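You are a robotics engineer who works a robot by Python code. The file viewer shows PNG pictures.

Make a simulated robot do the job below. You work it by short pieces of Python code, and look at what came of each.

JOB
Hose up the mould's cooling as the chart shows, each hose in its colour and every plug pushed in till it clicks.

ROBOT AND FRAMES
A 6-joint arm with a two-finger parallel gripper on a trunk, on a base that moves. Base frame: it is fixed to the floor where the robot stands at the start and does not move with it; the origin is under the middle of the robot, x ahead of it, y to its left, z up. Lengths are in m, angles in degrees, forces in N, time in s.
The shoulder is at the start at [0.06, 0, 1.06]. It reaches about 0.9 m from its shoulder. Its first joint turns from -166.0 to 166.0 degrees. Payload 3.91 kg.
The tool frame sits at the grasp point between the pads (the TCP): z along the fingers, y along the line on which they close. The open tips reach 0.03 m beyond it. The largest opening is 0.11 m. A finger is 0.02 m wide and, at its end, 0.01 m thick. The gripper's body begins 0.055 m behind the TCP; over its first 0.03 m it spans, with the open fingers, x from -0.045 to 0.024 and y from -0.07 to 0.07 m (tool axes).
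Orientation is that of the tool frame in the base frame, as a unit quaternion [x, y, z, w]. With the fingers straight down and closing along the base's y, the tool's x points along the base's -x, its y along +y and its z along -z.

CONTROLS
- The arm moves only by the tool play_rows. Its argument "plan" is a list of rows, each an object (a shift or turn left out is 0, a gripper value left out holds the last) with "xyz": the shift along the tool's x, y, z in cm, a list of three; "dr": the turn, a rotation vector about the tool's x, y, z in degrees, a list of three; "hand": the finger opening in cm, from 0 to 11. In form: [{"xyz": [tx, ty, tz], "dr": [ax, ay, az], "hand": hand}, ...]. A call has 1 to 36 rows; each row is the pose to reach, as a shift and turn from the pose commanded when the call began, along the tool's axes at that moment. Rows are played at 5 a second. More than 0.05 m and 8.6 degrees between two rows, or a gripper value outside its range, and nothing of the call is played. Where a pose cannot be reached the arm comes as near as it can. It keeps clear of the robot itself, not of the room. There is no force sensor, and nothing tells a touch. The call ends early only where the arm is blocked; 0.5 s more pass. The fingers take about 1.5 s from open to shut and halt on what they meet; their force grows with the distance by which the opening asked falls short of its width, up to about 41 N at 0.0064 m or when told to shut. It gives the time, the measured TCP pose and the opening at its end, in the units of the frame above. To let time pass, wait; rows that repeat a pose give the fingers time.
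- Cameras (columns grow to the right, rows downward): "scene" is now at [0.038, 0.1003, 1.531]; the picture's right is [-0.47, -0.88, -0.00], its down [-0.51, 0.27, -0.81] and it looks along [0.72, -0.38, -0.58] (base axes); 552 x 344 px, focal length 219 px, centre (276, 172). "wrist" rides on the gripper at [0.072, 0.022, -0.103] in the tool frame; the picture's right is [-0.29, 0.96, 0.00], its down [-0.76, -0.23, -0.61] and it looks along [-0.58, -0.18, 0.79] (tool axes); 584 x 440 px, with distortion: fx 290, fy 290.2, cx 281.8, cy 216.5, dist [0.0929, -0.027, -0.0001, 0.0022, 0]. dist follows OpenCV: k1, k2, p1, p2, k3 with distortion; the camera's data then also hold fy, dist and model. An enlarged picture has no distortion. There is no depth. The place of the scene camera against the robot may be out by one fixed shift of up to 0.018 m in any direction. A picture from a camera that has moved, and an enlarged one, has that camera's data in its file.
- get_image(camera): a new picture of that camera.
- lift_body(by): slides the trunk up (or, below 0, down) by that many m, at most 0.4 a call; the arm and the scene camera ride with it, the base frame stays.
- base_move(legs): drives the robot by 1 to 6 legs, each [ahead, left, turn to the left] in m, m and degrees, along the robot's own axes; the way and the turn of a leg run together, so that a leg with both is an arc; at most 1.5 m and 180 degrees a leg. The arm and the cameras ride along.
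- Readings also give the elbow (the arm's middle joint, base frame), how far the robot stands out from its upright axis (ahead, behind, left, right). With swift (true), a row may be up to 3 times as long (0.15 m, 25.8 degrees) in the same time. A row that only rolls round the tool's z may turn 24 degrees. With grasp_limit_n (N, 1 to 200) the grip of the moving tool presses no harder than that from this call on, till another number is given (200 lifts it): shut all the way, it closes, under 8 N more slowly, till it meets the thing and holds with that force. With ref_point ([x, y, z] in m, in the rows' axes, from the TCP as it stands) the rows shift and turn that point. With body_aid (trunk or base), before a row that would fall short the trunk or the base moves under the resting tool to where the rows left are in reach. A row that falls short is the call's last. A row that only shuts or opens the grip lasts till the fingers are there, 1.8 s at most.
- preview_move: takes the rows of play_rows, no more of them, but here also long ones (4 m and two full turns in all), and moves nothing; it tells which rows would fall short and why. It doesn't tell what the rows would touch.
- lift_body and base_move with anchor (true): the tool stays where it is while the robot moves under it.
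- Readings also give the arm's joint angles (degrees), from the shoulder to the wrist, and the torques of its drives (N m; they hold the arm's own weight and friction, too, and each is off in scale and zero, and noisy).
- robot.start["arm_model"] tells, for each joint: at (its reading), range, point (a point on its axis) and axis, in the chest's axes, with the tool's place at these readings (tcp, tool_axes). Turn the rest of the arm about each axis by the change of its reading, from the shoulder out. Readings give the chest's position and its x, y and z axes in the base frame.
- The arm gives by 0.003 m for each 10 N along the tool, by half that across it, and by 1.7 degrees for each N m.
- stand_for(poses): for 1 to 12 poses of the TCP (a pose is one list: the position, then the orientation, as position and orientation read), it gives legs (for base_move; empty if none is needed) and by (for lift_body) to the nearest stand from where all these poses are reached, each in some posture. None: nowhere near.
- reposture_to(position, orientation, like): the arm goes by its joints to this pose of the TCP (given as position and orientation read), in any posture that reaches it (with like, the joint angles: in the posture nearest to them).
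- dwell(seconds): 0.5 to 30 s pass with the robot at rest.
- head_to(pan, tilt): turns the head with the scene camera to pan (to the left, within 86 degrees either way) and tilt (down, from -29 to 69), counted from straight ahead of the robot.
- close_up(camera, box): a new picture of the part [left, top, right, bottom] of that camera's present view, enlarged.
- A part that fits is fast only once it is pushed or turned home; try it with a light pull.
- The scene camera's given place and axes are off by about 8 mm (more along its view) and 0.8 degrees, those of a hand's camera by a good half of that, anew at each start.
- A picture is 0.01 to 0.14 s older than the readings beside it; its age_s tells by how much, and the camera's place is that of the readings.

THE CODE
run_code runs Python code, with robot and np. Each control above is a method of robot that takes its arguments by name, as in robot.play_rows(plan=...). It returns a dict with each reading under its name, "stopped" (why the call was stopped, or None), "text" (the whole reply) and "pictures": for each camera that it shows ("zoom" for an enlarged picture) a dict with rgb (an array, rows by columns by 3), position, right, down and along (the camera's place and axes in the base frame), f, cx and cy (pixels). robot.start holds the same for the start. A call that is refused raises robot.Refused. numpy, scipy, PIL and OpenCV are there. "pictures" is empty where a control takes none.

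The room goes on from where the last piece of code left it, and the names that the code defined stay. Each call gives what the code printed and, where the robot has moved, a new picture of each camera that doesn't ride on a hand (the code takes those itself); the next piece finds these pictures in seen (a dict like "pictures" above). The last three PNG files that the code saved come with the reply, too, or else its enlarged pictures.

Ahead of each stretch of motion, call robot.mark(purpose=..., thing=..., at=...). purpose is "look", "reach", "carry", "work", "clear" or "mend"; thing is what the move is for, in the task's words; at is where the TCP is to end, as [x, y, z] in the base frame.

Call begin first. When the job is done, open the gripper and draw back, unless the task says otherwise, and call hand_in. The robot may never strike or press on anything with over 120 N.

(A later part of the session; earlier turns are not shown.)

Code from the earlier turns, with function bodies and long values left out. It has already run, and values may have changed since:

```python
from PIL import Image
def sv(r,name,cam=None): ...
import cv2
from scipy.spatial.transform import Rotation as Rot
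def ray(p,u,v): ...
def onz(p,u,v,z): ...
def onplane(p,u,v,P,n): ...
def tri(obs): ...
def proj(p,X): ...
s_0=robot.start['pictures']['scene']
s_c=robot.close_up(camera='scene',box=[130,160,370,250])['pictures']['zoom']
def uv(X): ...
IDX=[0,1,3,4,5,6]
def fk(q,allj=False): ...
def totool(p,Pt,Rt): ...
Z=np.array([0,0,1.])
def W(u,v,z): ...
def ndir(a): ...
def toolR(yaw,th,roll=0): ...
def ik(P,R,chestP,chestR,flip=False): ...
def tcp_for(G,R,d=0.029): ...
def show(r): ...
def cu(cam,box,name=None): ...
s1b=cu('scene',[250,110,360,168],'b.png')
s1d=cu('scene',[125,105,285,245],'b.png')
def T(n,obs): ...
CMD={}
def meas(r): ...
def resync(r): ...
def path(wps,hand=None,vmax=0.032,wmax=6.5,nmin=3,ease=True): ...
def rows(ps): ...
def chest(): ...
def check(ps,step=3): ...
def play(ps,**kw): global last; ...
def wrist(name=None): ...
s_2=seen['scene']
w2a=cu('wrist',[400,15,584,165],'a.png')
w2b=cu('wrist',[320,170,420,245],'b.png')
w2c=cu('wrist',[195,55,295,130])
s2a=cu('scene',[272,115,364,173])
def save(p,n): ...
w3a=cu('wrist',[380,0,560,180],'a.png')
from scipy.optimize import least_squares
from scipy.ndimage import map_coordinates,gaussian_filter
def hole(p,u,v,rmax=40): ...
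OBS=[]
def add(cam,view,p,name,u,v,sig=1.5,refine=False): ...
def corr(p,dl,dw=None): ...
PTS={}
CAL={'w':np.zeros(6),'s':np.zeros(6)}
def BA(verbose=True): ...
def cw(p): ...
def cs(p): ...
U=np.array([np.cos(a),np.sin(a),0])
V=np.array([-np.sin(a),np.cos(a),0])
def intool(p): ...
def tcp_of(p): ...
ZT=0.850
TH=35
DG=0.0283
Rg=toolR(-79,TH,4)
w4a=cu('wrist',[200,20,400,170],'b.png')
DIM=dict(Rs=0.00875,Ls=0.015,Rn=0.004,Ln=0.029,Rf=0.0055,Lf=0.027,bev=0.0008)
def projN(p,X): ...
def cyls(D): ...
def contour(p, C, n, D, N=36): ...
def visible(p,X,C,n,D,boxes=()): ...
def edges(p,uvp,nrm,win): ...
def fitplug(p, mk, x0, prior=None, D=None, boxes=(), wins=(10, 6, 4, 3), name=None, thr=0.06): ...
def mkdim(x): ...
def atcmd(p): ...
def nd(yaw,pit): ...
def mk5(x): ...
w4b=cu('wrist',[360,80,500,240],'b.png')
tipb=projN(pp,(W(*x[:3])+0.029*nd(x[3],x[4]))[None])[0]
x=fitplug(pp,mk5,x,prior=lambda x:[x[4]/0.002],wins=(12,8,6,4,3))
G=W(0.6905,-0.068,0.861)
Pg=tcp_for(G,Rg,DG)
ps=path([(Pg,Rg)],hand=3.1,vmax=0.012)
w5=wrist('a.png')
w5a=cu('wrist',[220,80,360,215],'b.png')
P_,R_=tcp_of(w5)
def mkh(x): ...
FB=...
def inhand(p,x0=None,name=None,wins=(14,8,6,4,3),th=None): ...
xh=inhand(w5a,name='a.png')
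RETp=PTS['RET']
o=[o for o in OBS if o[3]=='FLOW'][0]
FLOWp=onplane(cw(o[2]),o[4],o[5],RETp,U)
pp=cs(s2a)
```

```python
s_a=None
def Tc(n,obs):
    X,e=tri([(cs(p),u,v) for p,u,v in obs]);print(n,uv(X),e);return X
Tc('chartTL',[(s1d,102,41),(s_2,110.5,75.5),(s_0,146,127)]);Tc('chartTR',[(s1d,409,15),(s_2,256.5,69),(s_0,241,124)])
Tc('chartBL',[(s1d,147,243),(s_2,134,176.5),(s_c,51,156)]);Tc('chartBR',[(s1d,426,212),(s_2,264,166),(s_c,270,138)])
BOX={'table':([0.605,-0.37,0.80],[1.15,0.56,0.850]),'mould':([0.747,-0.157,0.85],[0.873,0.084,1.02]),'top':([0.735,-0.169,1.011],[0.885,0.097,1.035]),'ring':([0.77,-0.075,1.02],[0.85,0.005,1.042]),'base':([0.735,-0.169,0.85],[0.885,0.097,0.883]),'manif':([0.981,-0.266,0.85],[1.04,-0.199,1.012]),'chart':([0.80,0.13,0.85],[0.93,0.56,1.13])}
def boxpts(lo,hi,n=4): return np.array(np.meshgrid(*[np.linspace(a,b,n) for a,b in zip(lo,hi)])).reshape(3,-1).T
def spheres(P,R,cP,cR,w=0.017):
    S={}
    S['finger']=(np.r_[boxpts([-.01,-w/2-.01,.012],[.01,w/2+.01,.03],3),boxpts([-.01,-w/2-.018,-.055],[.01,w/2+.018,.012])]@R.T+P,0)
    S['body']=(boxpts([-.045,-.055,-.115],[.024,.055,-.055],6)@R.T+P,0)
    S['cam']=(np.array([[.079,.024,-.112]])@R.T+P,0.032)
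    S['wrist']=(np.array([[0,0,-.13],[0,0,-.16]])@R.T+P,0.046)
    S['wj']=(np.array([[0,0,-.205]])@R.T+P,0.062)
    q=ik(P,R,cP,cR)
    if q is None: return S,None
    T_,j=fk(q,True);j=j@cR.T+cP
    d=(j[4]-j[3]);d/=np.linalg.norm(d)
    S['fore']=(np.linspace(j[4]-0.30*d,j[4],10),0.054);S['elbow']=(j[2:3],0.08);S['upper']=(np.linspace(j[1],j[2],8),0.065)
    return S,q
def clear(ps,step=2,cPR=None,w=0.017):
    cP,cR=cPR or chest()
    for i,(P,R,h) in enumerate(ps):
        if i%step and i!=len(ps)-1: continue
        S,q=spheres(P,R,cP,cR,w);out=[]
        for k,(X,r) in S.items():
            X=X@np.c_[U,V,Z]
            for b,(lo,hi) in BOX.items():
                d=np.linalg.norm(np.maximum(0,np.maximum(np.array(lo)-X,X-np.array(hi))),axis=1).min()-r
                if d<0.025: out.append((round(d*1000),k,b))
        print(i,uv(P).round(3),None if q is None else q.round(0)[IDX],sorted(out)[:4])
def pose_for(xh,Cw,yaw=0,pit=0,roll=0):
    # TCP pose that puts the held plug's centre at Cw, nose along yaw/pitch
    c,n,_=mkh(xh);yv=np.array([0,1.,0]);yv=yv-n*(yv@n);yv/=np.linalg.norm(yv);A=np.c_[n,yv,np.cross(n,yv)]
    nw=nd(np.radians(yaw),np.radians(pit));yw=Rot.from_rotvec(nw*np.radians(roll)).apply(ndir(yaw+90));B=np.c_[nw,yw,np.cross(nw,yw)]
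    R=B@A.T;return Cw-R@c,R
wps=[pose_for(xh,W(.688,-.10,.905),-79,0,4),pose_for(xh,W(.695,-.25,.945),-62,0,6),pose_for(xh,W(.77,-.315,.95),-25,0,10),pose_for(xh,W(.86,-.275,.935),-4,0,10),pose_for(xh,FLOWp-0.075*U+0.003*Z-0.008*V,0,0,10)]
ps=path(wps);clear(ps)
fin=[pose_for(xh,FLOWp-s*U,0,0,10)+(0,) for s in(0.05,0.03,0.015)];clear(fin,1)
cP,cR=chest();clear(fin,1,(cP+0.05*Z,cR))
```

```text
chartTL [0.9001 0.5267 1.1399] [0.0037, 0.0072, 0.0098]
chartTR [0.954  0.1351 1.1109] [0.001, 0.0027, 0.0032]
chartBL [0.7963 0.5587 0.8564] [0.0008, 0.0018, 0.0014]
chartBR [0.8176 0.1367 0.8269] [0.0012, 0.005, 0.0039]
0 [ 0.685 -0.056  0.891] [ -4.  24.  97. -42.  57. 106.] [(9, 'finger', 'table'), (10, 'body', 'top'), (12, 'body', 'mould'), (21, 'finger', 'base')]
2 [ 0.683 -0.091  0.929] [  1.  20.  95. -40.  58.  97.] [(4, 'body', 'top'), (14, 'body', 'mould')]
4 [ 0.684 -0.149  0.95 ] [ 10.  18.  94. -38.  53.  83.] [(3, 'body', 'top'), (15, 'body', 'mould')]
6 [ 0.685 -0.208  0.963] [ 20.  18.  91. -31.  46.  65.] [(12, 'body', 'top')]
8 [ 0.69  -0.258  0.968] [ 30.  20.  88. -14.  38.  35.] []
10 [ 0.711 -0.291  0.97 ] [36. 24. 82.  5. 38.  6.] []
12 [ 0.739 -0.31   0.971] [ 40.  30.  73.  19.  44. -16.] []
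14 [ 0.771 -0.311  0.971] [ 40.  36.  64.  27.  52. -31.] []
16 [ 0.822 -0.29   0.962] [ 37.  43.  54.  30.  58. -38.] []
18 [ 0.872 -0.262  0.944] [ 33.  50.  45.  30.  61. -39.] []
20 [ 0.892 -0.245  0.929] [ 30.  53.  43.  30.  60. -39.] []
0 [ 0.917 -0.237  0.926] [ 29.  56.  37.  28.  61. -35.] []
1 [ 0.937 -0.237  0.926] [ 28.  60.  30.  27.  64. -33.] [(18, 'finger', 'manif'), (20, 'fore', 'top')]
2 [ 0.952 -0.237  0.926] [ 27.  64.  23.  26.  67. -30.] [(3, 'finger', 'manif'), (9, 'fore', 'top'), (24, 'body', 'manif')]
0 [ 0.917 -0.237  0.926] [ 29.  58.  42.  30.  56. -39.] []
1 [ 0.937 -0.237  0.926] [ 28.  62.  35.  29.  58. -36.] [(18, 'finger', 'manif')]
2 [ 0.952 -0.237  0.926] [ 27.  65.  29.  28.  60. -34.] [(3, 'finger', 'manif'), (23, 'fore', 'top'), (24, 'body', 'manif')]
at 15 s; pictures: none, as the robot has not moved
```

```python
BOX['chart']=([0.79,0.13,0.85],[0.95,0.56,1.135])
robot.mark(purpose='carry',thing='blue hose plug to FLOW',at=pose_for(xh,FLOWp-0.015*U,0,0,10)[0].tolist())
wps=[pose_for(xh,W(.683,-.10,.893),-77,0,10),pose_for(xh,W(.692,-.25,.935),-62,0,10),pose_for(xh,W(.77,-.31,.95),-25,0,10),pose_for(xh,W(.865,-.262,.94),-2,0,10)]
ps=path(wps,vmax=0.028,wmax=6);clear(ps)
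r=play(ps)
w6=wrist('a.png');w6p=cu('wrist',[230,120,340,203],'b.png')
xh6=inhand(w6p,xh)
print(proj(cw(w6),FLOWp),proj(cw(w6),RETp))
```

```text
0 [ 0.684 -0.057  0.889] [ -4.  24.  98. -42.  56. 107.] [(7, 'finger', 'table'), (13, 'body', 'top'), (14, 'body', 'mould'), (22, 'finger', 'base')]
2 [ 0.676 -0.094  0.918] [  3.  17. 102. -43.  48. 101.] [(22, 'body', 'top')]
4 [ 0.677 -0.146  0.935] [ 12.  15. 101. -39.  41.  88.] [(21, 'body', 'top')]
6 [ 0.679 -0.2    0.948] [ 21.  16.  97. -30.  37.  69.] [(23, 'body', 'top')]
8 [ 0.684 -0.25   0.959] [ 30.  19.  92. -15.  35.  40.] []
10 [ 0.702 -0.281  0.966] [35. 23. 85.  3. 36. 11.] []
12 [ 0.729 -0.301  0.97 ] [ 39.  28.  77.  16.  42. -11.] []
14 [ 0.759 -0.308  0.971] [ 40.  34.  68.  25.  49. -26.] []
16 [ 0.804 -0.293  0.968] [ 38.  40.  58.  29.  56. -35.] []
18 [ 0.845 -0.27   0.962] [ 34.  46.  50.  30.  61. -39.] []
19 [ 0.851 -0.266  0.962] [ 34.  47.  48.  30.  62. -40.] []
t 20.0 tcp [ 0.85   -0.2671  0.9609] err mm [-1.1 -1.3 -0.6] deg [0.03 0.1  0.05] grip 0.0164 q [34.0, 46.5, 0.0, 48.6, 29.9, 61.8, -39.6] tq [-1.01, -19.99, 0.14, -8.07, 0.45, -0.3, 0.0] chest z 0.9119
fit n 75 med res 0.54 sd [0.21 0.08 0.35 1.99 2.23]
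in hand mm [ 1.04  0.09 26.82] angles [35.44 -1.44]
[332.8848 182.2712] [361.2533 246.3272]
at 20 s; pictures: scene, a.png, b.png
```

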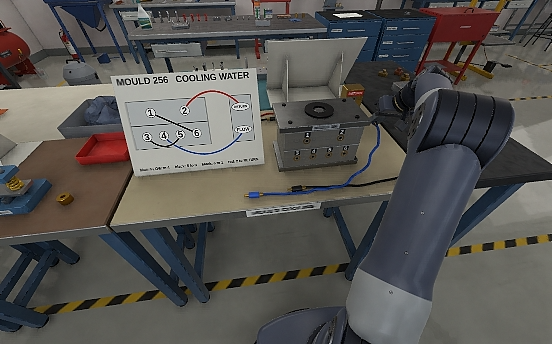

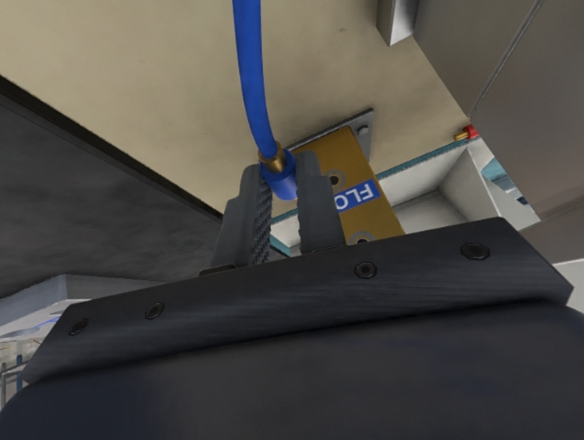

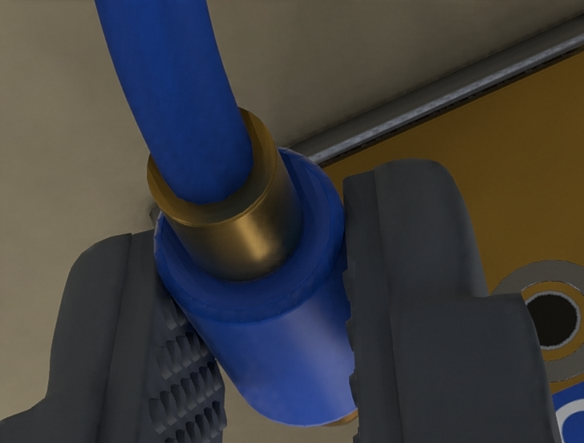

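```python
s6=cu('scene',[230,105,410,217],'a.png');w6a=cu('wrist',[280,100,400,250],'b.png')
s6b=cu('scene',[235,170,327,215],'c.png')
```

```text
at 20 s; pictures: a.png, b.png, c.png
```

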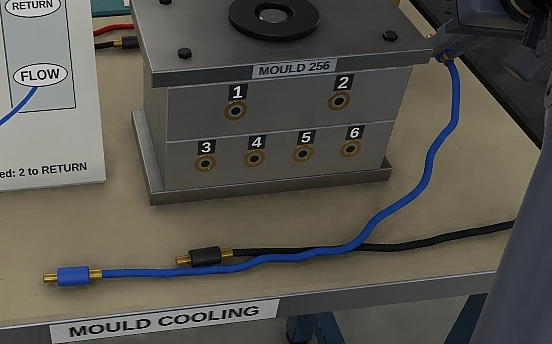

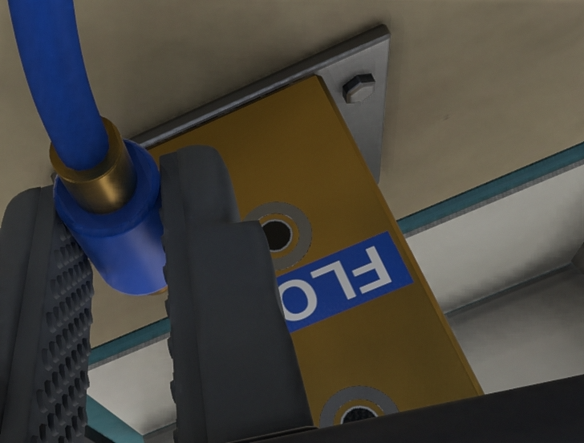

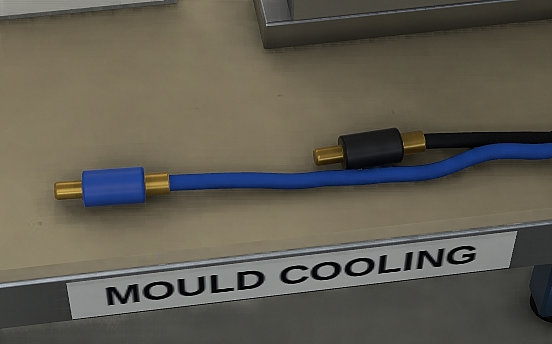

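```python
RING=dict(r=[0.0045,0.0068,0.0115],off=[0,0,0])
ANG=np.linspace(0,2*np.pi,48,endpoint=False)
def ringpts(C,RG):
    X=[];Tg=[]
    for r,o in zip(RG['r'],RG['off']):
        X.append(C+o*U+r*(np.cos(ANG)[:,None]*V+np.sin(ANG)[:,None]*Z));Tg.append(-np.sin(ANG)[:,None]*V+np.cos(ANG)[:,None]*Z)
    return np.concatenate(X),np.concatenate(Tg)
def fitring(p,mk,x0,prior=None,mask=None,wins=(8,5,3,2),name=None,thr=0.05):
    x=np.array(x0,float);H,Wd=p['rgb'].shape[:2]
    for win in wins:
        X,Tg=ringpts(*mk(x));a=projN(p,X);tg=projN(p,X+1e-4*Tg)-a;tg/=np.linalg.norm(tg,axis=1)[:,None];nr=np.c_[-tg[:,1],tg[:,0]]
        off,g=edges(p,a,nr,win);ok=(g>thr)&(a[:,0]>3)&(a[:,0]<Wd-3)&(a[:,1]>3)&(a[:,1]<H-3);E=a+off[:,None]*nr
        if mask: ok&=mask(X,a)
        def f(x):
            r=((projN(p,ringpts(*mk(x))[0])-E)*nr).sum(1)[ok]
            return np.r_[r,prior(x)] if prior else r
        s=least_squares(f,x,x_scale=0.001,loss='cauchy',f_scale=1.0);x=s.x
    res=f(x)[:ok.sum()];sd=np.sqrt(np.diag(np.linalg.pinv(s.jac.T@s.jac)))
    if name:
        im=cv2.resize(p['rgb'],None,fx=2,fy=2,interpolation=cv2.INTER_CUBIC);im=np.clip(255*(im/255.)**0.7,0,255).astype(np.uint8)
        for q,o in zip(projN(p,ringpts(*mk(x))[0]),ok):
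            cv2.circle(im,(int(round(q[0]*2+.5)),int(round(q[1]*2+.5))),2 if o else 1,(0,255,0) if o else (255,0,0),-1)
        Image.fromarray(im).save(name)
    print('ring n',ok.sum(),'med',np.median(np.abs(res)).round(2),'sd',(sd*1000).round(2))
    return x
for vw,p,ns in [('w2',w2a,['p2','p4','p5','p6']),('w3',w3a,['p2','p5','p6']),('w4',w4b,['p4','p5'])]:
    pp=corr(p,CAL['w'],CAL['dv'][vw]);pp.pop('_g',None)
    for n in ns:
        c=uv(PTS[n])
        x=fitring(pp,lambda x:(W(c[0],x[0],x[1]),dict(r=x[2:5],off=[0,x[5],x[6]])),[c[1],c[2],.0043,.0066,.0113,0,0],wins=(5,4,3,2),name='a.png' if (vw,n)==('w3','p2') else None)
        print(vw,n,(x*1000).round(2))
pp=corr(w2b,CAL['w'],CAL['dv']['w2']);c=uv(FLOWp)
x=fitring(pp,lambda x:(W(c[0],x[0],x[1]),dict(r=x[2:5],off=[0,x[5],x[6]])),[c[1],c[2],.0045,.0068,.0113,0,0],wins=(4,3,2),name='b.png');print((x*1000).round(2))
```

```text
ring n 144 med 0.02 sd [0.05 0.07 0.05 0.05 0.05 0.17 0.17]
w2 p2 [-92.02 967.44   4.68   4.68  11.3   -0.     0.07]
ring n 144 med 0.06 sd [0.05 0.07 0.05 0.05 0.05 0.12 0.12]
w2 p4 [-13.94 903.29   4.73   7.51  11.37   0.17   0.17]
ring n 144 med 0.02 sd [0.05 0.08 0.05 0.05 0.05 0.14 0.14]
w2 p5 [-65.98 903.39   4.69   4.69  11.32   0.     0.18]
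ring n 144 med 0.02 sd [0.05 0.08 0.06 0.06 0.06 0.15 0.16]
w2 p6 [-117.98  903.46    4.71    4.72   11.3    -0.01    0.15]
ring n 144 med 0.03 sd [0.04 0.04 0.03 0.04 0.04 0.12 0.12]
w3 p2 [-92.08 967.49   4.81   7.51  11.42   0.16   0.17]
ring n 134 med 0.04 sd [0.03 0.06 0.04 0.04 0.05 0.1  0.11]
w3 p5 [-66.02 903.33   4.8    7.52  11.4    0.14   0.15]
ring n 144 med 0.02 sd [0.05 0.06 0.05 0.05 0.05 0.11 0.11]
w3 p6 [-118.09  903.34    4.79    4.8    11.43    0.      0.29]
ring n 144 med 0.06 sd [0.04 0.03 0.03 0.03 0.03 0.04 0.04]
w4 p4 [-14.13 903.35   4.85   7.43  11.55   0.24   0.24]
ring n 144 med 0.02 sd [0.08 0.05 0.05 0.05 0.05 0.06 0.06]
w4 p5 [-66.08 903.44   4.8    7.37  11.57   0.28   0.26]
ring n 144 med 0.06 sd [0.05 0.07 0.05 0.08 0.05 0.27 0.23]
[-232.98  904.52    4.71    5.93   11.44    3.54    0.11]
at 20 s; pictures: a.png, b.png
```

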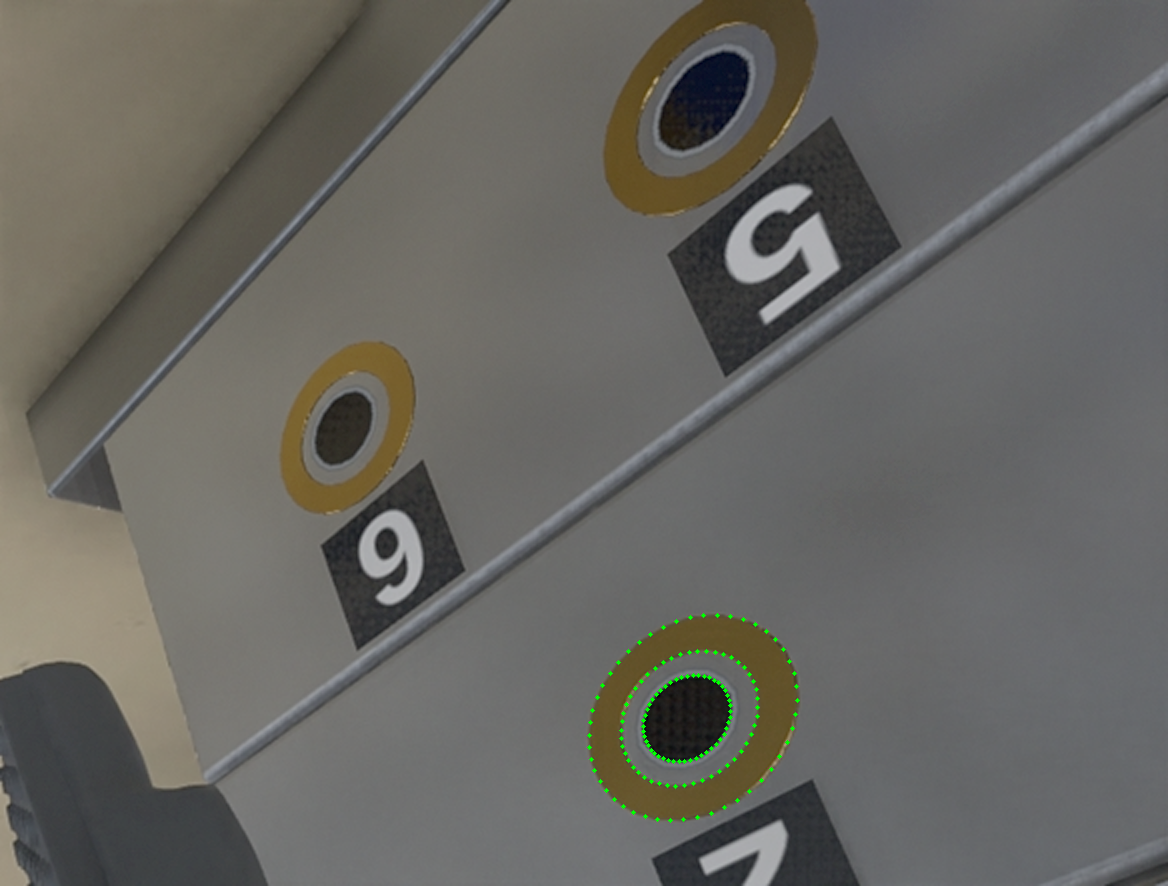

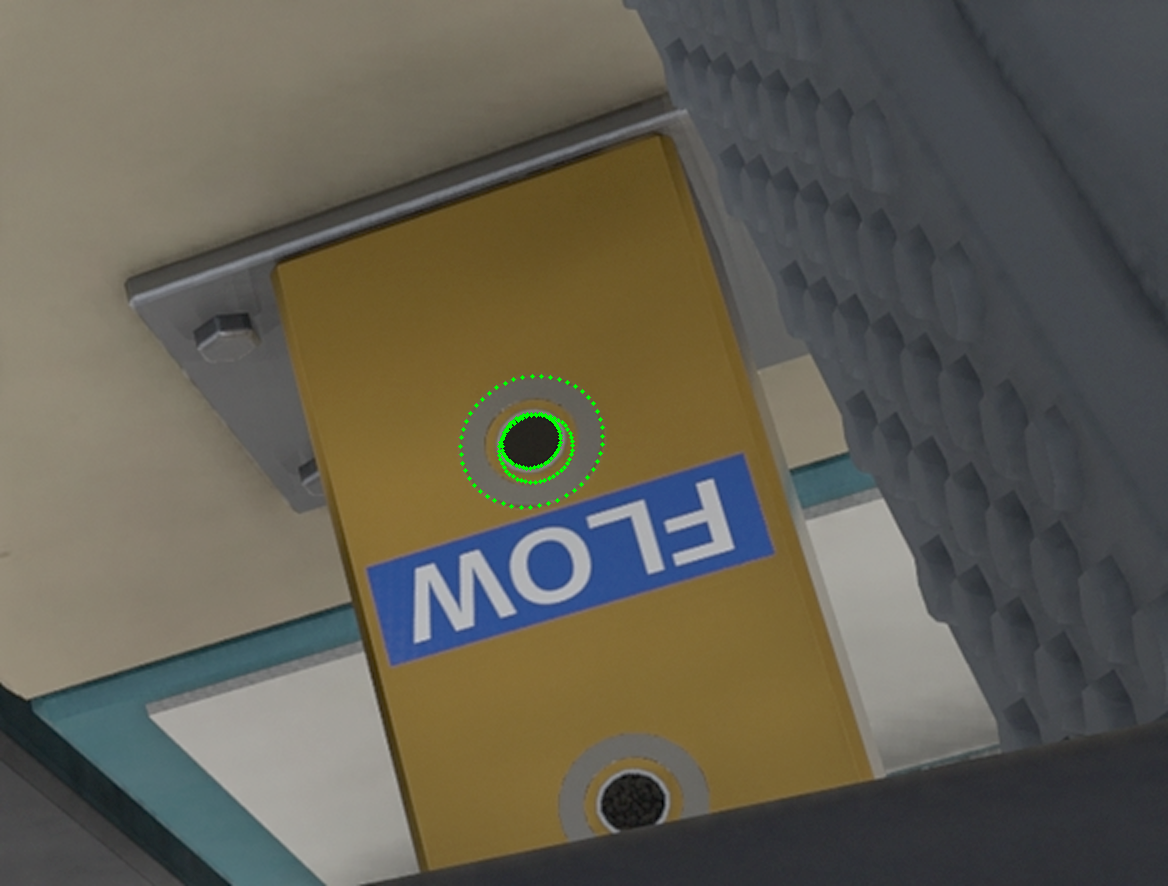

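```python
def edges(p,uvp,nrm,win):
    if '_h' not in p: p['_h']=gaussian_filter(p['rgb'].astype(float)/70,(1,1,0))
    t=np.arange(-win-1,win+1.01,0.25);xs=uvp[:,0,None]+t*nrm[:,0,None];ys=uvp[:,1,None]+t*nrm[:,1,None]
    S=np.stack([map_coordinates(p['_h'][...,c],[ys,xs],order=1,mode='nearest') for c in range(3)],-1)
    g=np.linalg.norm(S[:,8:]-S[:,:-8],axis=2);tt=t[4:-4];g=g*np.exp(-0.5*(tt/(1.5*win))**2);k=g.argmax(1)
    return tt[k],g.max(1)
RG=dict(r=[0.0049,0.0075,0.0115],off=[0,0.0002,0.0002])
for vw,p,ns in [('w2',w2a,['p2','p4']),('w3',w3a,['p2','p5','p6']),('w4',w4b,['p4','p5'])]:
    pp=corr(p,CAL['w'],CAL['dv'][vw])
    for n in ns:
        c=uv(PTS[n])
        x=fitring(pp,lambda x:(W(c[0],x[0],x[1]),dict(r=x[2:5],off=RG['off'])),[c[1],c[2],*RG['r']],wins=(3,2,2))
        print(vw,n,(x*1000).round(2))
pp=cw(w2c);c=uv(onz(pp,237,210,ZT+.009))
x=fitplug(pp,mkdim,[c[0],c[1],0,.0087,.015,.0042,.029,.0055,.027],wins=(6,4,3));print(x*1000)
pp=cw(w6p);c=uv(onplane(pp,552,321,FLOWp,U))
x=fitring(pp,lambda x:(W(c[0],x[0],x[1]),RG),c[1:],mask=lambda X,a:(a[:,0]>520+(a[:,1]-295)*0.22+6)|(a[:,1]<288)&(a[:,0]>500),name='a.png')
a=projN(pp,W(c[0],*x)[None])[0];add('w','w6',w6p,'FLOW',*a,1)
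pp=cw(w6a);c=uv(onplane(pp,360,424,FLOWp,U))
x=fitring(pp,lambda x:(W(c[0],x[0],x[1]),RG),c[1:],mask=lambda X,a:a[:,1]<424-(a[:,0]-340)*0.2-5,name='b.png')
a=projN(pp,W(c[0],*x)[None])[0];add('w','w6',w6a,'RET',*a,1)
add('w','w6',w6a,'lab',387,231,1);add('w','w2',w2b,'lab',373,227,1);add('w','w6',w6a,'lab2',413,281,1);add('w','w2',w2b,'lab2',387,276,1)
BA();FLOWp=PTS['FLOW'];RETp=PTS['RET']
```

```text
ring n 144 med 0.24 sd [0.04 0.05 0.05 0.05 0.05]
w2 p2 [-92.03 967.4    4.71   7.5   11.36]
ring n 144 med 0.23 sd [0.04 0.05 0.05 0.05 0.05]
w2 p4 [-13.92 903.3    4.75   7.45  11.4 ]
ring n 144 med 0.23 sd [0.03 0.03 0.03 0.04 0.04]
w3 p2 [-92.09 967.48   4.85   7.47  11.45]
ring n 134 med 0.25 sd [0.03 0.04 0.04 0.04 0.05]
w3 p5 [-66.01 903.32   4.85   7.49  11.43]
ring n 144 med 0.23 sd [0.04 0.04 0.05 0.05 0.05]
w3 p6 [-118.06  903.39    4.81    7.41   11.48]
ring n 144 med 0.25 sd [0.03 0.03 0.03 0.03 0.03]
w4 p4 [-14.11 903.36   4.88   7.41  11.57]
ring n 144 med 0.25 sd [0.05 0.04 0.05 0.06 0.05]
w4 p5 [-66.01 903.46   4.82   7.34  11.6 ]
fit n 108 med res 0.3 sd [0.05 0.06 2.3  0.05 0.06 0.08 0.13 0.06 0.08]
[ 657.8998 -299.1573   -7.1591    8.7014   15.0472    4.2907   29.011     5.4958   26.992 ]
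ring n 64 med 0.25 sd [0.05 0.03]
ring n 53 med 0.05 sd [0.07 0.05]
ALfer [0.6575 0.0271 0.8616] [1.2 1.1 1.5]
ARfer [ 0.6578 -0.2721  0.8577] [0.7 0.9 1.1]
BRtip [ 0.6899 -0.0976  0.8585] [0.6 0.9 0.8]
FLOW [ 0.9785 -0.2318  0.9046] [3.1 1.2 1.5]
RET [ 0.9793 -0.232   0.9679] [2. 1. 1.]
lab [ 0.9816 -0.2008  0.9168] [2.6 1.  1.3]
lab2 [ 0.9796 -0.201   0.9348] [2.5 1.  1.2]
p1 [0.747  0.0121 0.9677] [1.9 1.5 1.9]
p2 [ 0.7468 -0.0916  0.9674] [0.6 0.8 0.7]
p3 [0.7467 0.0384 0.9043] [1.2 1.  1.1]
p4 [ 0.7471 -0.0136  0.9036] [0.6 0.9 0.8]
p5 [ 0.747  -0.0655  0.9035] [0.5 0.9 0.7]
p6 [ 0.7468 -0.1174  0.9033] [0.5 0.8 0.7]
spot [ 0.6874 -0.265   0.8493] [0.7 1.  1.1]
spot2 [ 0.6775 -0.2797  0.849 ] [0.6 0.9 1. ]
cost 11.580043967418431 w [-0.7325  1.9326 -3.2523] [ 0.0238  0.1112 -0.3223] sd [0.307  0.6016 1.142 ] [0.1202 0.0931 0.1353]
s [-0.8473  4.4145  1.0783] [-0.387  -0.5885 -0.0254] [-0.9921  2.0419 -6.6966] finger [0.0098 0.0299 0.0006]
big [] fing [[-0.5, -0.2], [0.1, 0.5], [-0.0, -0.6], [0.1, -0.6], [0.4, 0.2], [0.0, -0.0], [-0.0, -0.0]]
at 20 s; pictures: a.png, b.png
```

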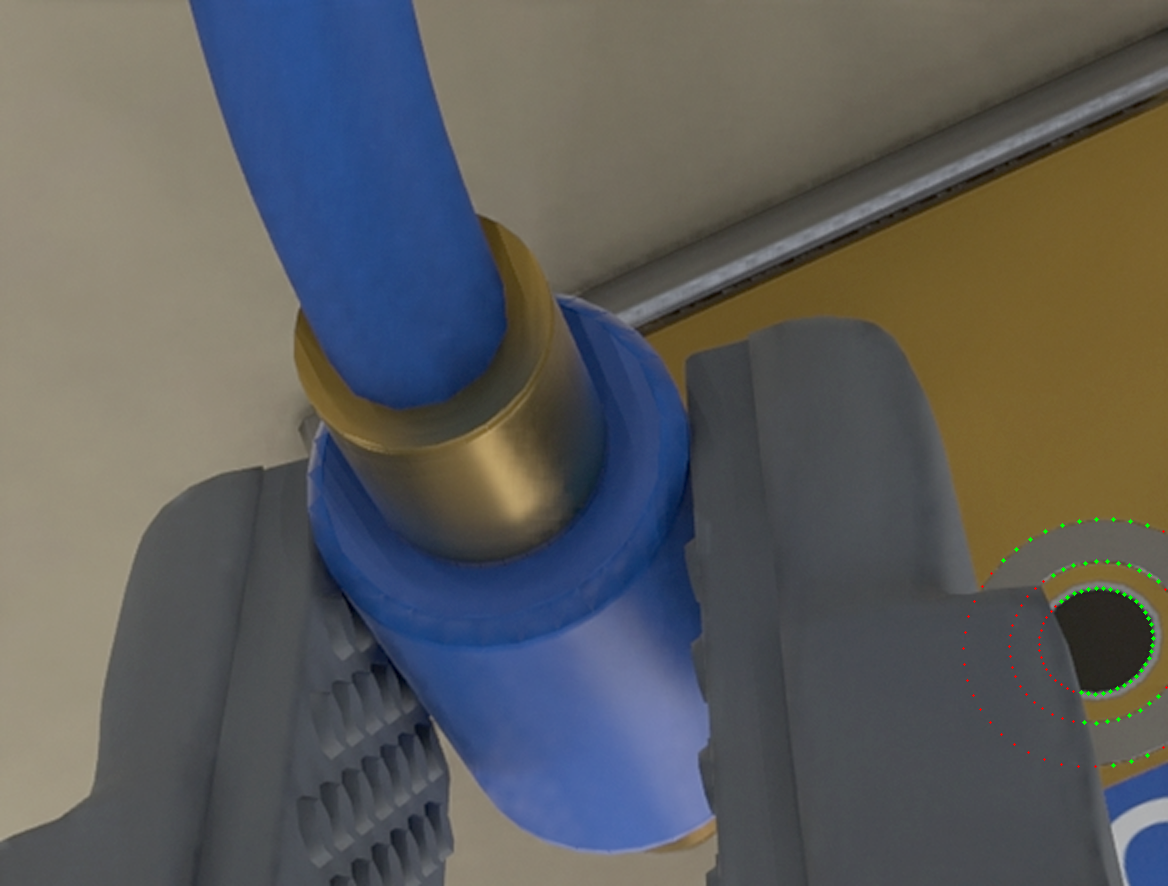

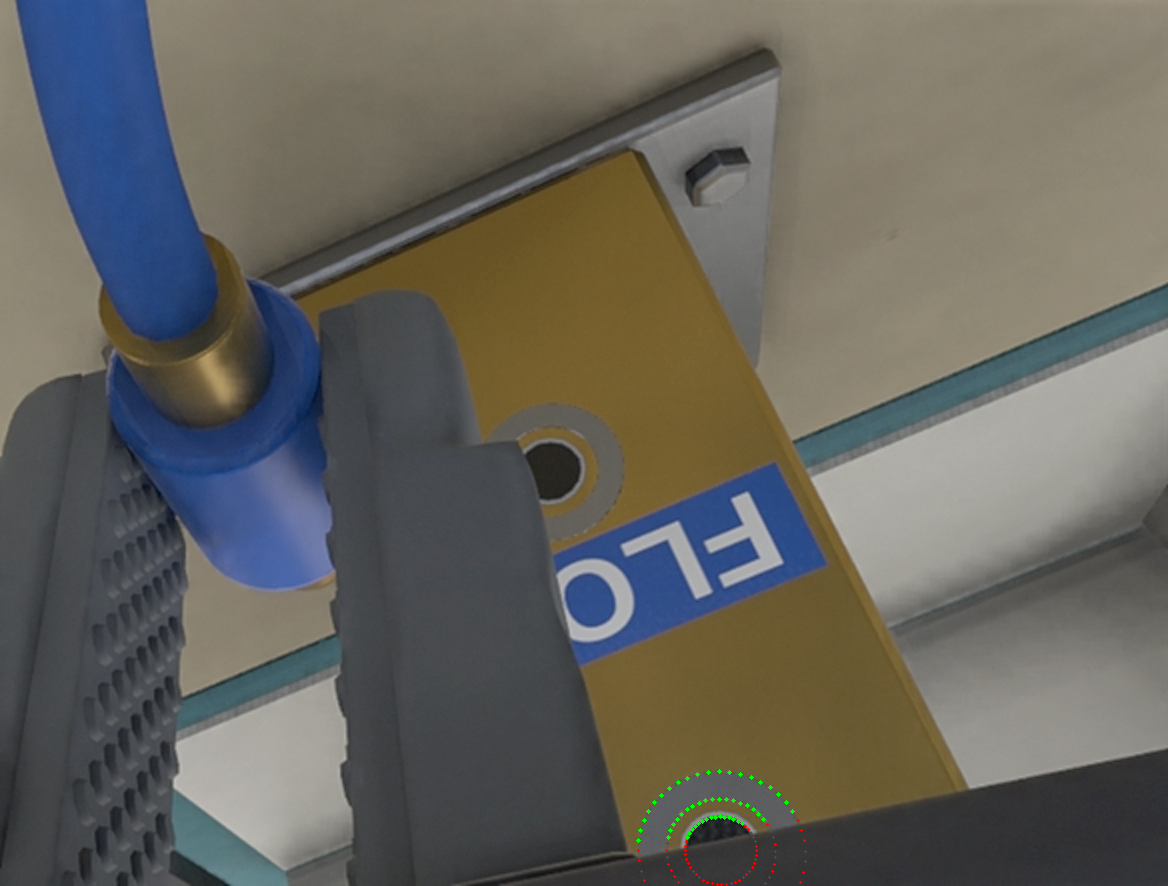

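```python
DIM.update(Rs=0.0087,Rn=0.0043)
r=robot.lift_body(by=0.05,anchor=True);last=r;show(r)
P,R=meas(r);print(1000*uv(P-CMD['P']))
xh=inhand(w6p,xh6,wins=(6,4,3));xh[4]*=0.3
FLOWp=W(0.980,-0.2319,0.904)
ps=path([pose_for(xh,FLOWp-0.052*U+0.007*V+0.002*Z,0,0,10)],vmax=0.02);clear(ps)
r=play(ps)
w7=wrist('a.png');w7p=cu('wrist',[230,125,350,255],'b.png')
```

```text
{'stopped': None, 'time_s': 21.5, 'position': [0.7131, -0.5344, 0.9591], 'orientation': [0.195, 0.929, 0.028, 0.312], 'grip_width': 0.0164, 'joint angles': [34.0, 48.5, 0.0, 53.3, 31.9, 56.1, -43.6], 'robot x, y, heading': [0.2012, -0.0316, -20.3], 'chest position': [0.2005, -0.0311, 0.9586], 'head pan, tilt': [-8.1, 44.1]}
[-0.6541 -0.5839 -2.4317]
fit n 75 med res 0.52 sd [0.22 0.09 0.37 2.36 2.05]
in hand mm [ 0.79  0.08 27.03] angles [35.48 -1.15]
0 [ 0.855 -0.264  0.959] [ 34.  49.  53.  32.  56. -43.] []
2 [ 0.882 -0.247  0.945] [ 31.  52.  49.  31.  55. -41.] []
4 [ 0.909 -0.231  0.93 ] [ 28.  56.  45.  30.  54. -39.] [(21, 'body', 'top'), (25, 'cam', 'top')]
5 [ 0.913 -0.229  0.928] [ 28.  56.  45.  30.  54. -38.] [(19, 'body', 'top'), (23, 'body', 'mould'), (25, 'cam', 'mould'), (25, 'cam', 'top')]
t 22.9 tcp [ 0.9118 -0.2304  0.9266] err mm [-1.2 -1.5 -1.5] deg [-0.19  0.06  0.03] grip 0.0164 q [28.0, 56.4, 0.0, 44.7, 30.1, 54.3, -38.7] tq [-0.09, -22.8, 0.1, -7.11, 0.59, -0.43, -0.11] chest z 0.9586
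at 23 s; pictures: scene, a.png, b.png
```

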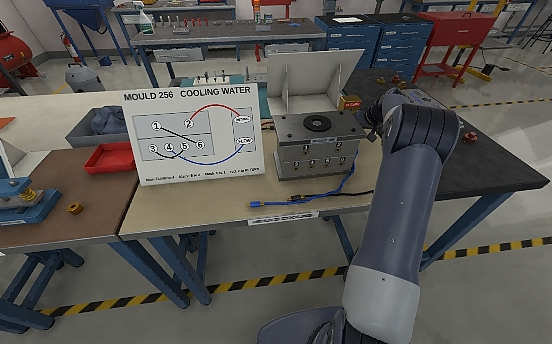

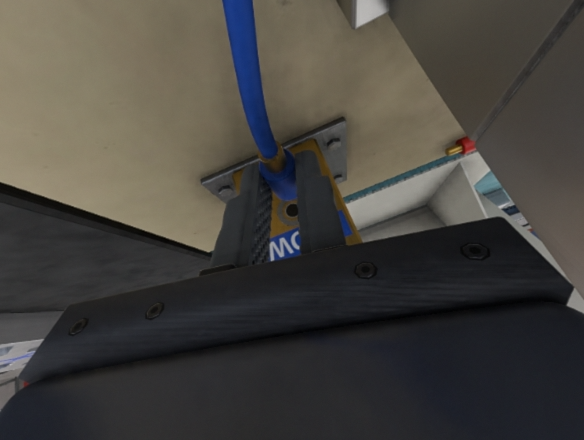

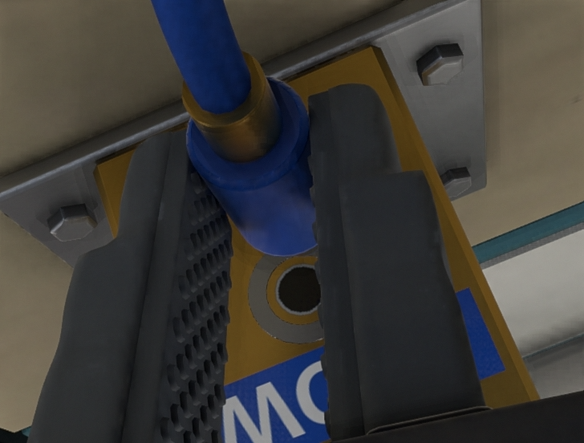

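```python
RG['r']=[0.00485,0.00745,0.0115]
def occl(xh):
    c,n,_=mkh(xh)
    def m(X,a):
        cam=cw(intool(w7))['position'];Xt=(X-CMD['P'])@CMD['R']
        d=cam-Xt;L=np.linalg.norm(d,axis=1);d/=L[:,None];t=np.arange(0.001,0.16,0.0005);Y=Xt[:,None]+t[None,:,None]*d[:,None]
        hit=np.zeros(len(X),bool)
        for lo,hi in [(np.array([-.011,0.0074,-.06]),np.array([.011,.03,.031])),(np.array([-.011,-.03,-.06]),np.array([.011,-.0074,.031])),(np.array([-.05,-.06,-.12]),np.array([.025,.06,-.054]))]:
            hit|=((Y>lo)&(Y<hi)).all(2).any(1)
        s=(Y-c)@n;r=np.linalg.norm(Y-c-s[...,None]*n,axis=2)
        for s0,s1,R_,b in cyls(DIM): hit|=((s>s0-3e-4)&(s<s1+3e-4)&(r<R_+4e-4)).any(1)
        return ~hit
    return m
def port(p,guess,xh,px=None,name='a.png',usig=0.003,wins=(8,5,3,2)):
    pp=atcmd(p);g=uv(guess);c=g if px is None else uv(onplane(pp,*px,guess,U))
    # slide along the ray: x=(u, dv, dz)
    x=fitring(pp,lambda x:(W(*x),RG),c,prior=lambda x:[(x[0]-g[0])/usig*0.7],mask=occl(xh),name=name,wins=wins)
    print('port (cmd frame)',x,'vs guess mm',(1000*(x-g)).round(1));return W(*x)
def tipnow(xh):
    c,n,_=mkh(xh);return CMD['P']+CMD['R']@(c+DIM['Ln']*n),CMD['R']@n
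w7q=cu('wrist',[235,140,335,235])
xh7=inhand(w7q,xh,name='b.png',wins=(8,6,4,3))
a=projN(intool(w7q),np.zeros((1,3)))
px=(np.array([301,289])-[w7p['cx'],w7p['cy']])/w7p['f']*w7q['f']+[w7q['cx'],w7q['cy']]
Fc=port(w7q,FLOWp,xh7,px)
t,n=tipnow(xh7);print('port - tip mm',1000*uv(Fc-t),'axis',uv(n))
P_,R_=tcp_of(w7);print('pic tcp - cmd',1000*uv(P_-CMD['P']))
s7=cu('scene',[235,165,365,220],'c.png')
```

```text
fit n 74 med res 0.79 sd [0.27 0.11 0.47 2.91 2.73]
in hand mm [ 0.98  0.11 26.65] angles [35.33 -1.23]
ring n 68 med 0.25 sd [1.16 0.15 0.43]
port (cmd frame) [ 0.9848 -0.2309  0.9051] vs guess mm [4.8 1.  1.1]
port - tip mm [28.2165 -5.5072 -1.1379] axis [ 0.9999 -0.0157 -0.0002]
pic tcp - cmd [-0.9125 -1.5826 -1.2594]
at 23 s; pictures: b.png, a.png, c.png
```

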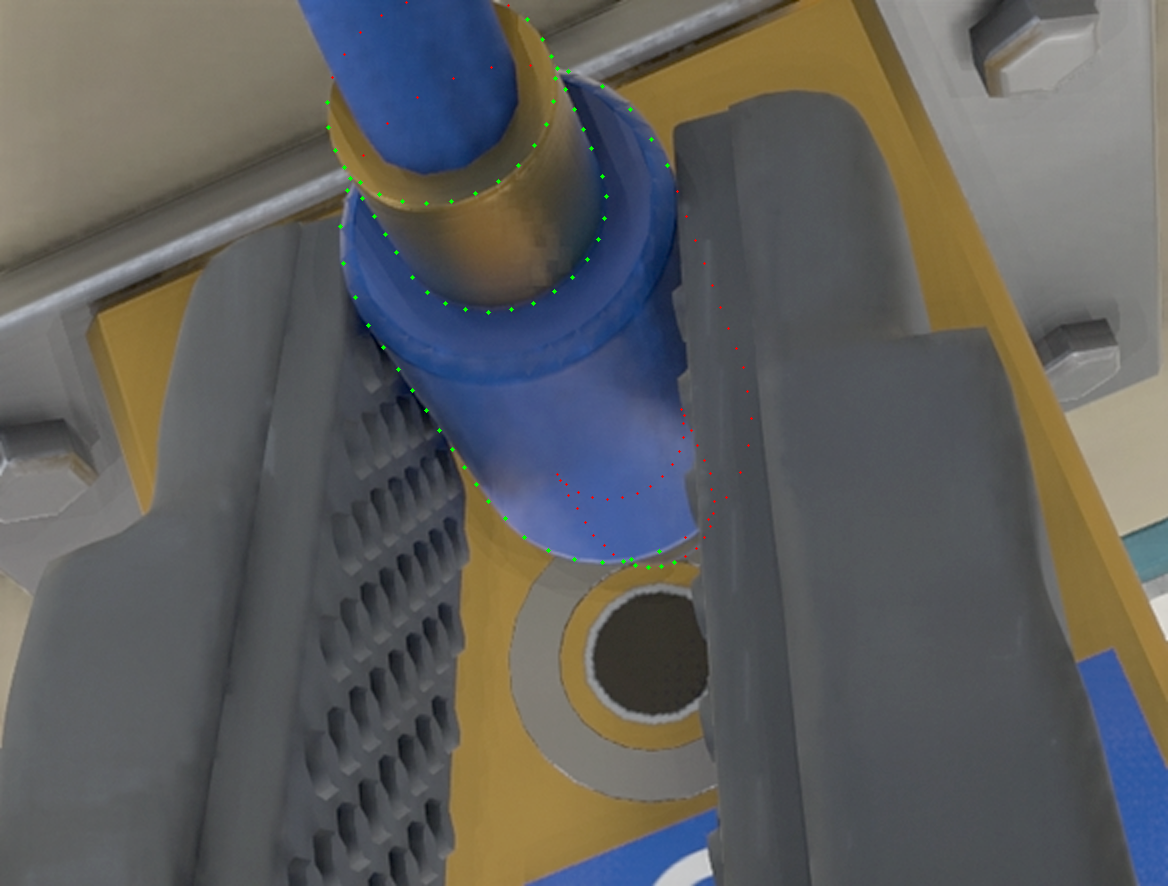

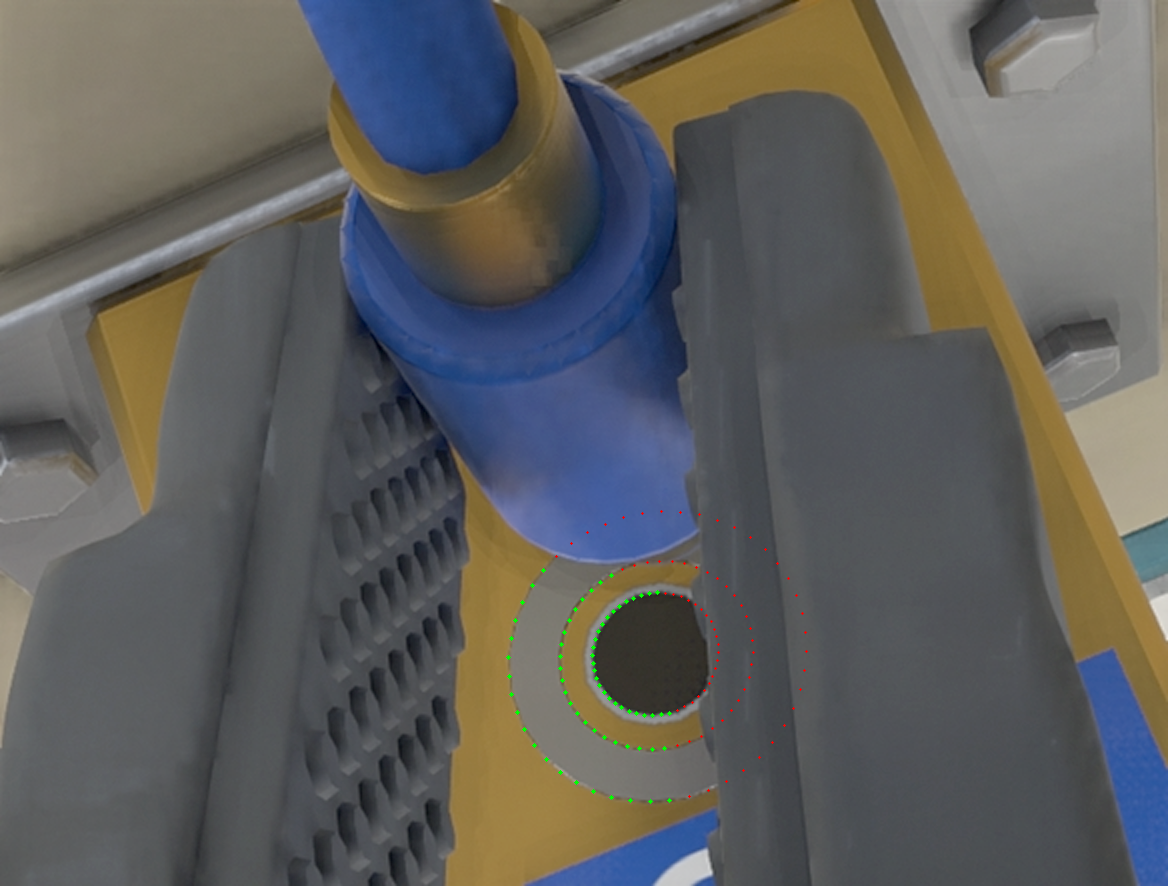

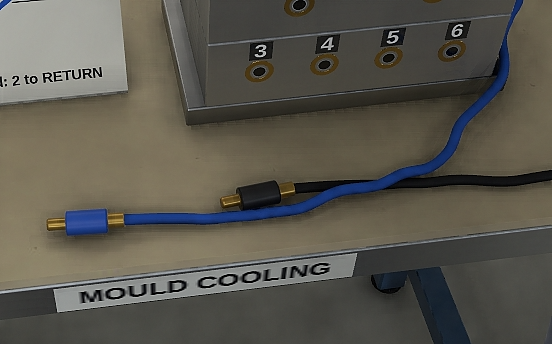

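```python
xh=xh7.copy();xh[4]*=0.5
Fc=W(0.983,-0.2306,0.9057)
ps=path([pose_for(xh,Fc-0.034*U,0,0,10)],vmax=0.008);r=play(ps)
w8q=cu('wrist',[235,140,335,235])
Fc2=port(w8q,Fc,xh,usig=0.001,wins=(10,6,3,2))
t,n=tipnow(xh);print('port - tip mm',1000*uv(Fc2-t))
P_,R_=tcp_of(w8q);print('pic tcp - cmd',1000*uv(P_-CMD['P']))
```

```text
t 24.2 tcp [ 0.9353 -0.2365  0.9258] err mm [ 0.9 -1.7 -1.8] deg [-0.19 -0.04 -0.26] grip 0.0164 q [27.6, 60.7, 0.0, 36.5, 28.6, 57.5, -35.9] tq [-0.33, -23.83, 0.0, -7.38, 0.52, -0.42, -0.09] chest z 0.9586
ring n 25 med 0.24 sd [1.26 0.13 0.51]
port (cmd frame) [ 0.9835 -0.23    0.9053] vs guess mm [ 0.5  0.6 -0.4]
port - tip mm [ 5.5301  0.6428 -0.4045]
pic tcp - cmd [-0.0864 -1.2547 -2.9872]
at 24 s; pictures: scene, a.png
```

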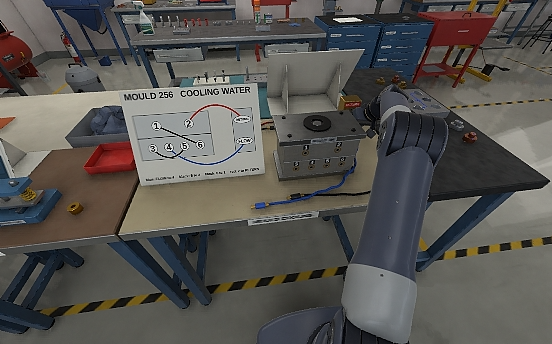

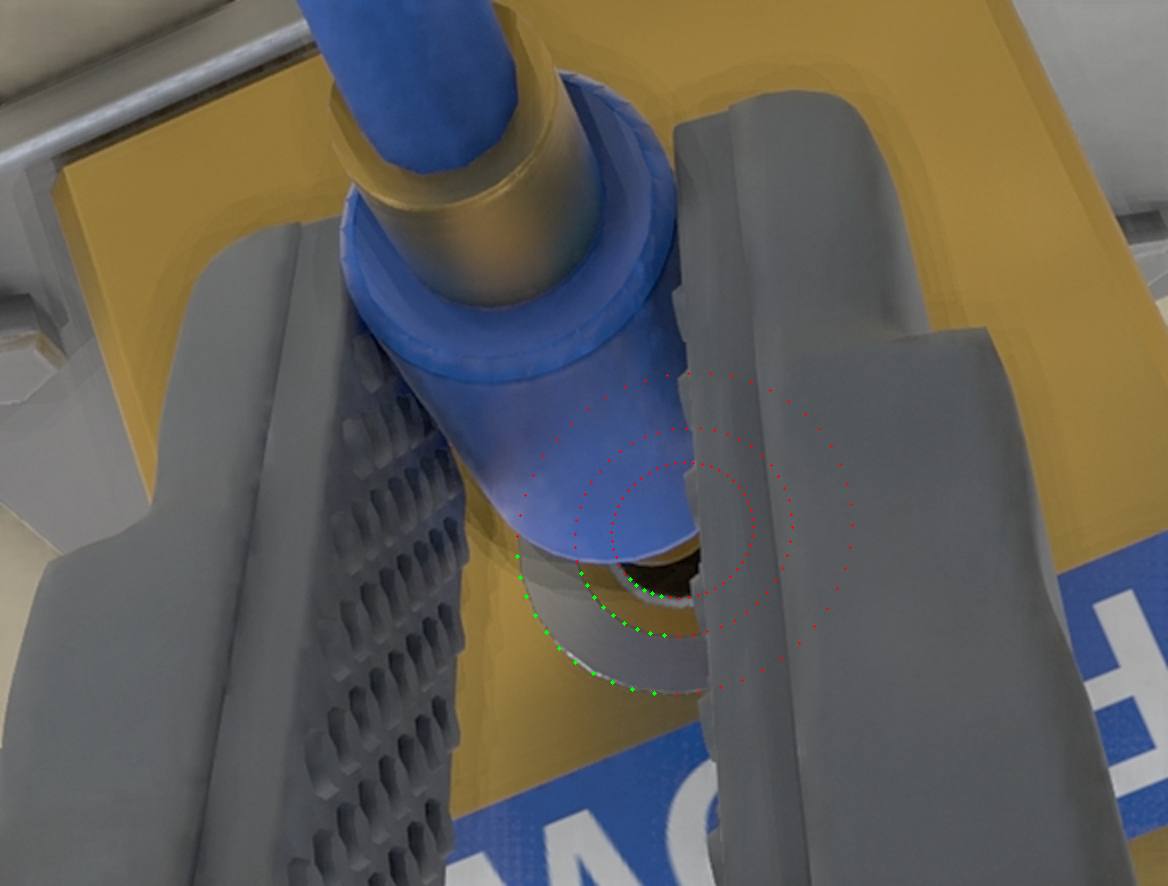

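```python
def force(r0,r1):
    q=np.array(r1['joint angles']);cP,cR=chest();J=np.zeros((3,6));tip=lambda q:(fk(q)@[0,0,.027,1])[:3]
    for k,i in enumerate(IDX):
        d=np.zeros(7);d[i]=0.01;J[:,k]=cR@(tip(q+d)-tip(q))/np.radians(0.01)
    dt=(np.array(r1['joint torques'])-np.array(r0['joint torques']))[IDX];wg=np.array([1,.7,1,3,3,3])
    return uv(np.linalg.lstsq(J.T*wg[:,None],dt*wg,rcond=None)[0]).round(1)
Fc=W(0.9835,-0.2302,0.9055)
robot.mark(purpose='work',thing='push blue plug into FLOW',at=pose_for(xh,Fc-0.015*U,0,0,10)[0].tolist())
r0=last
ps=[pose_for(xh,Fc-s*U,0,0,10)+(None,) for s in(0.031,0.027,0.023,0.019,0.016,0.013,0.0105)]
r=play(ps);print('force',force(r0,r))
w9q=cu('wrist',[235,140,335,235],'b.png')
xh9=inhand(w9q,xh,wins=(8,6,4,3))
Fc2=port(w9q,Fc+0.0045*U,xh9,usig=0.003,wins=(10,6,3,2))
t,n=tipnow(xh9);print('port - tip mm',1000*uv(Fc2-t))
P_,R_=tcp_of(w9q);print('pic tcp - cmd',1000*uv(P_-CMD['P']))
```

```text
t 26.0 tcp [ 0.9502 -0.2356  0.9274] err mm [-8.2 -1.3 -0. ] deg [0.15 0.72 0.2 ] grip 0.0164 q [26.8, 65.1, 0.0, 27.6, 26.8, 62.0, -32.6] tq [-3.99, -23.07, 0.2, -10.89, 1.39, -3.38, -0.03] chest z 0.9589
force [17.8 -2.1 -2. ]
fit n 75 med res 0.72 sd [0.28 0.11 0.49 2.42 2.32]
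in hand mm [ 1.09 -0.05 27.06] angles [36.09 -1.59]
ring n 7 med 0.6 sd [4.32 0.46 1.74]
port (cmd frame) [ 0.9884 -0.2295  0.9049] vs guess mm [ 0.4  0.7 -0.6]
port - tip mm [-13.7208   1.2251   0.3195]
pic tcp - cmd [-8.3421 -0.6849 -0.7379]
at 26 s; pictures: scene, b.png, a.png
```

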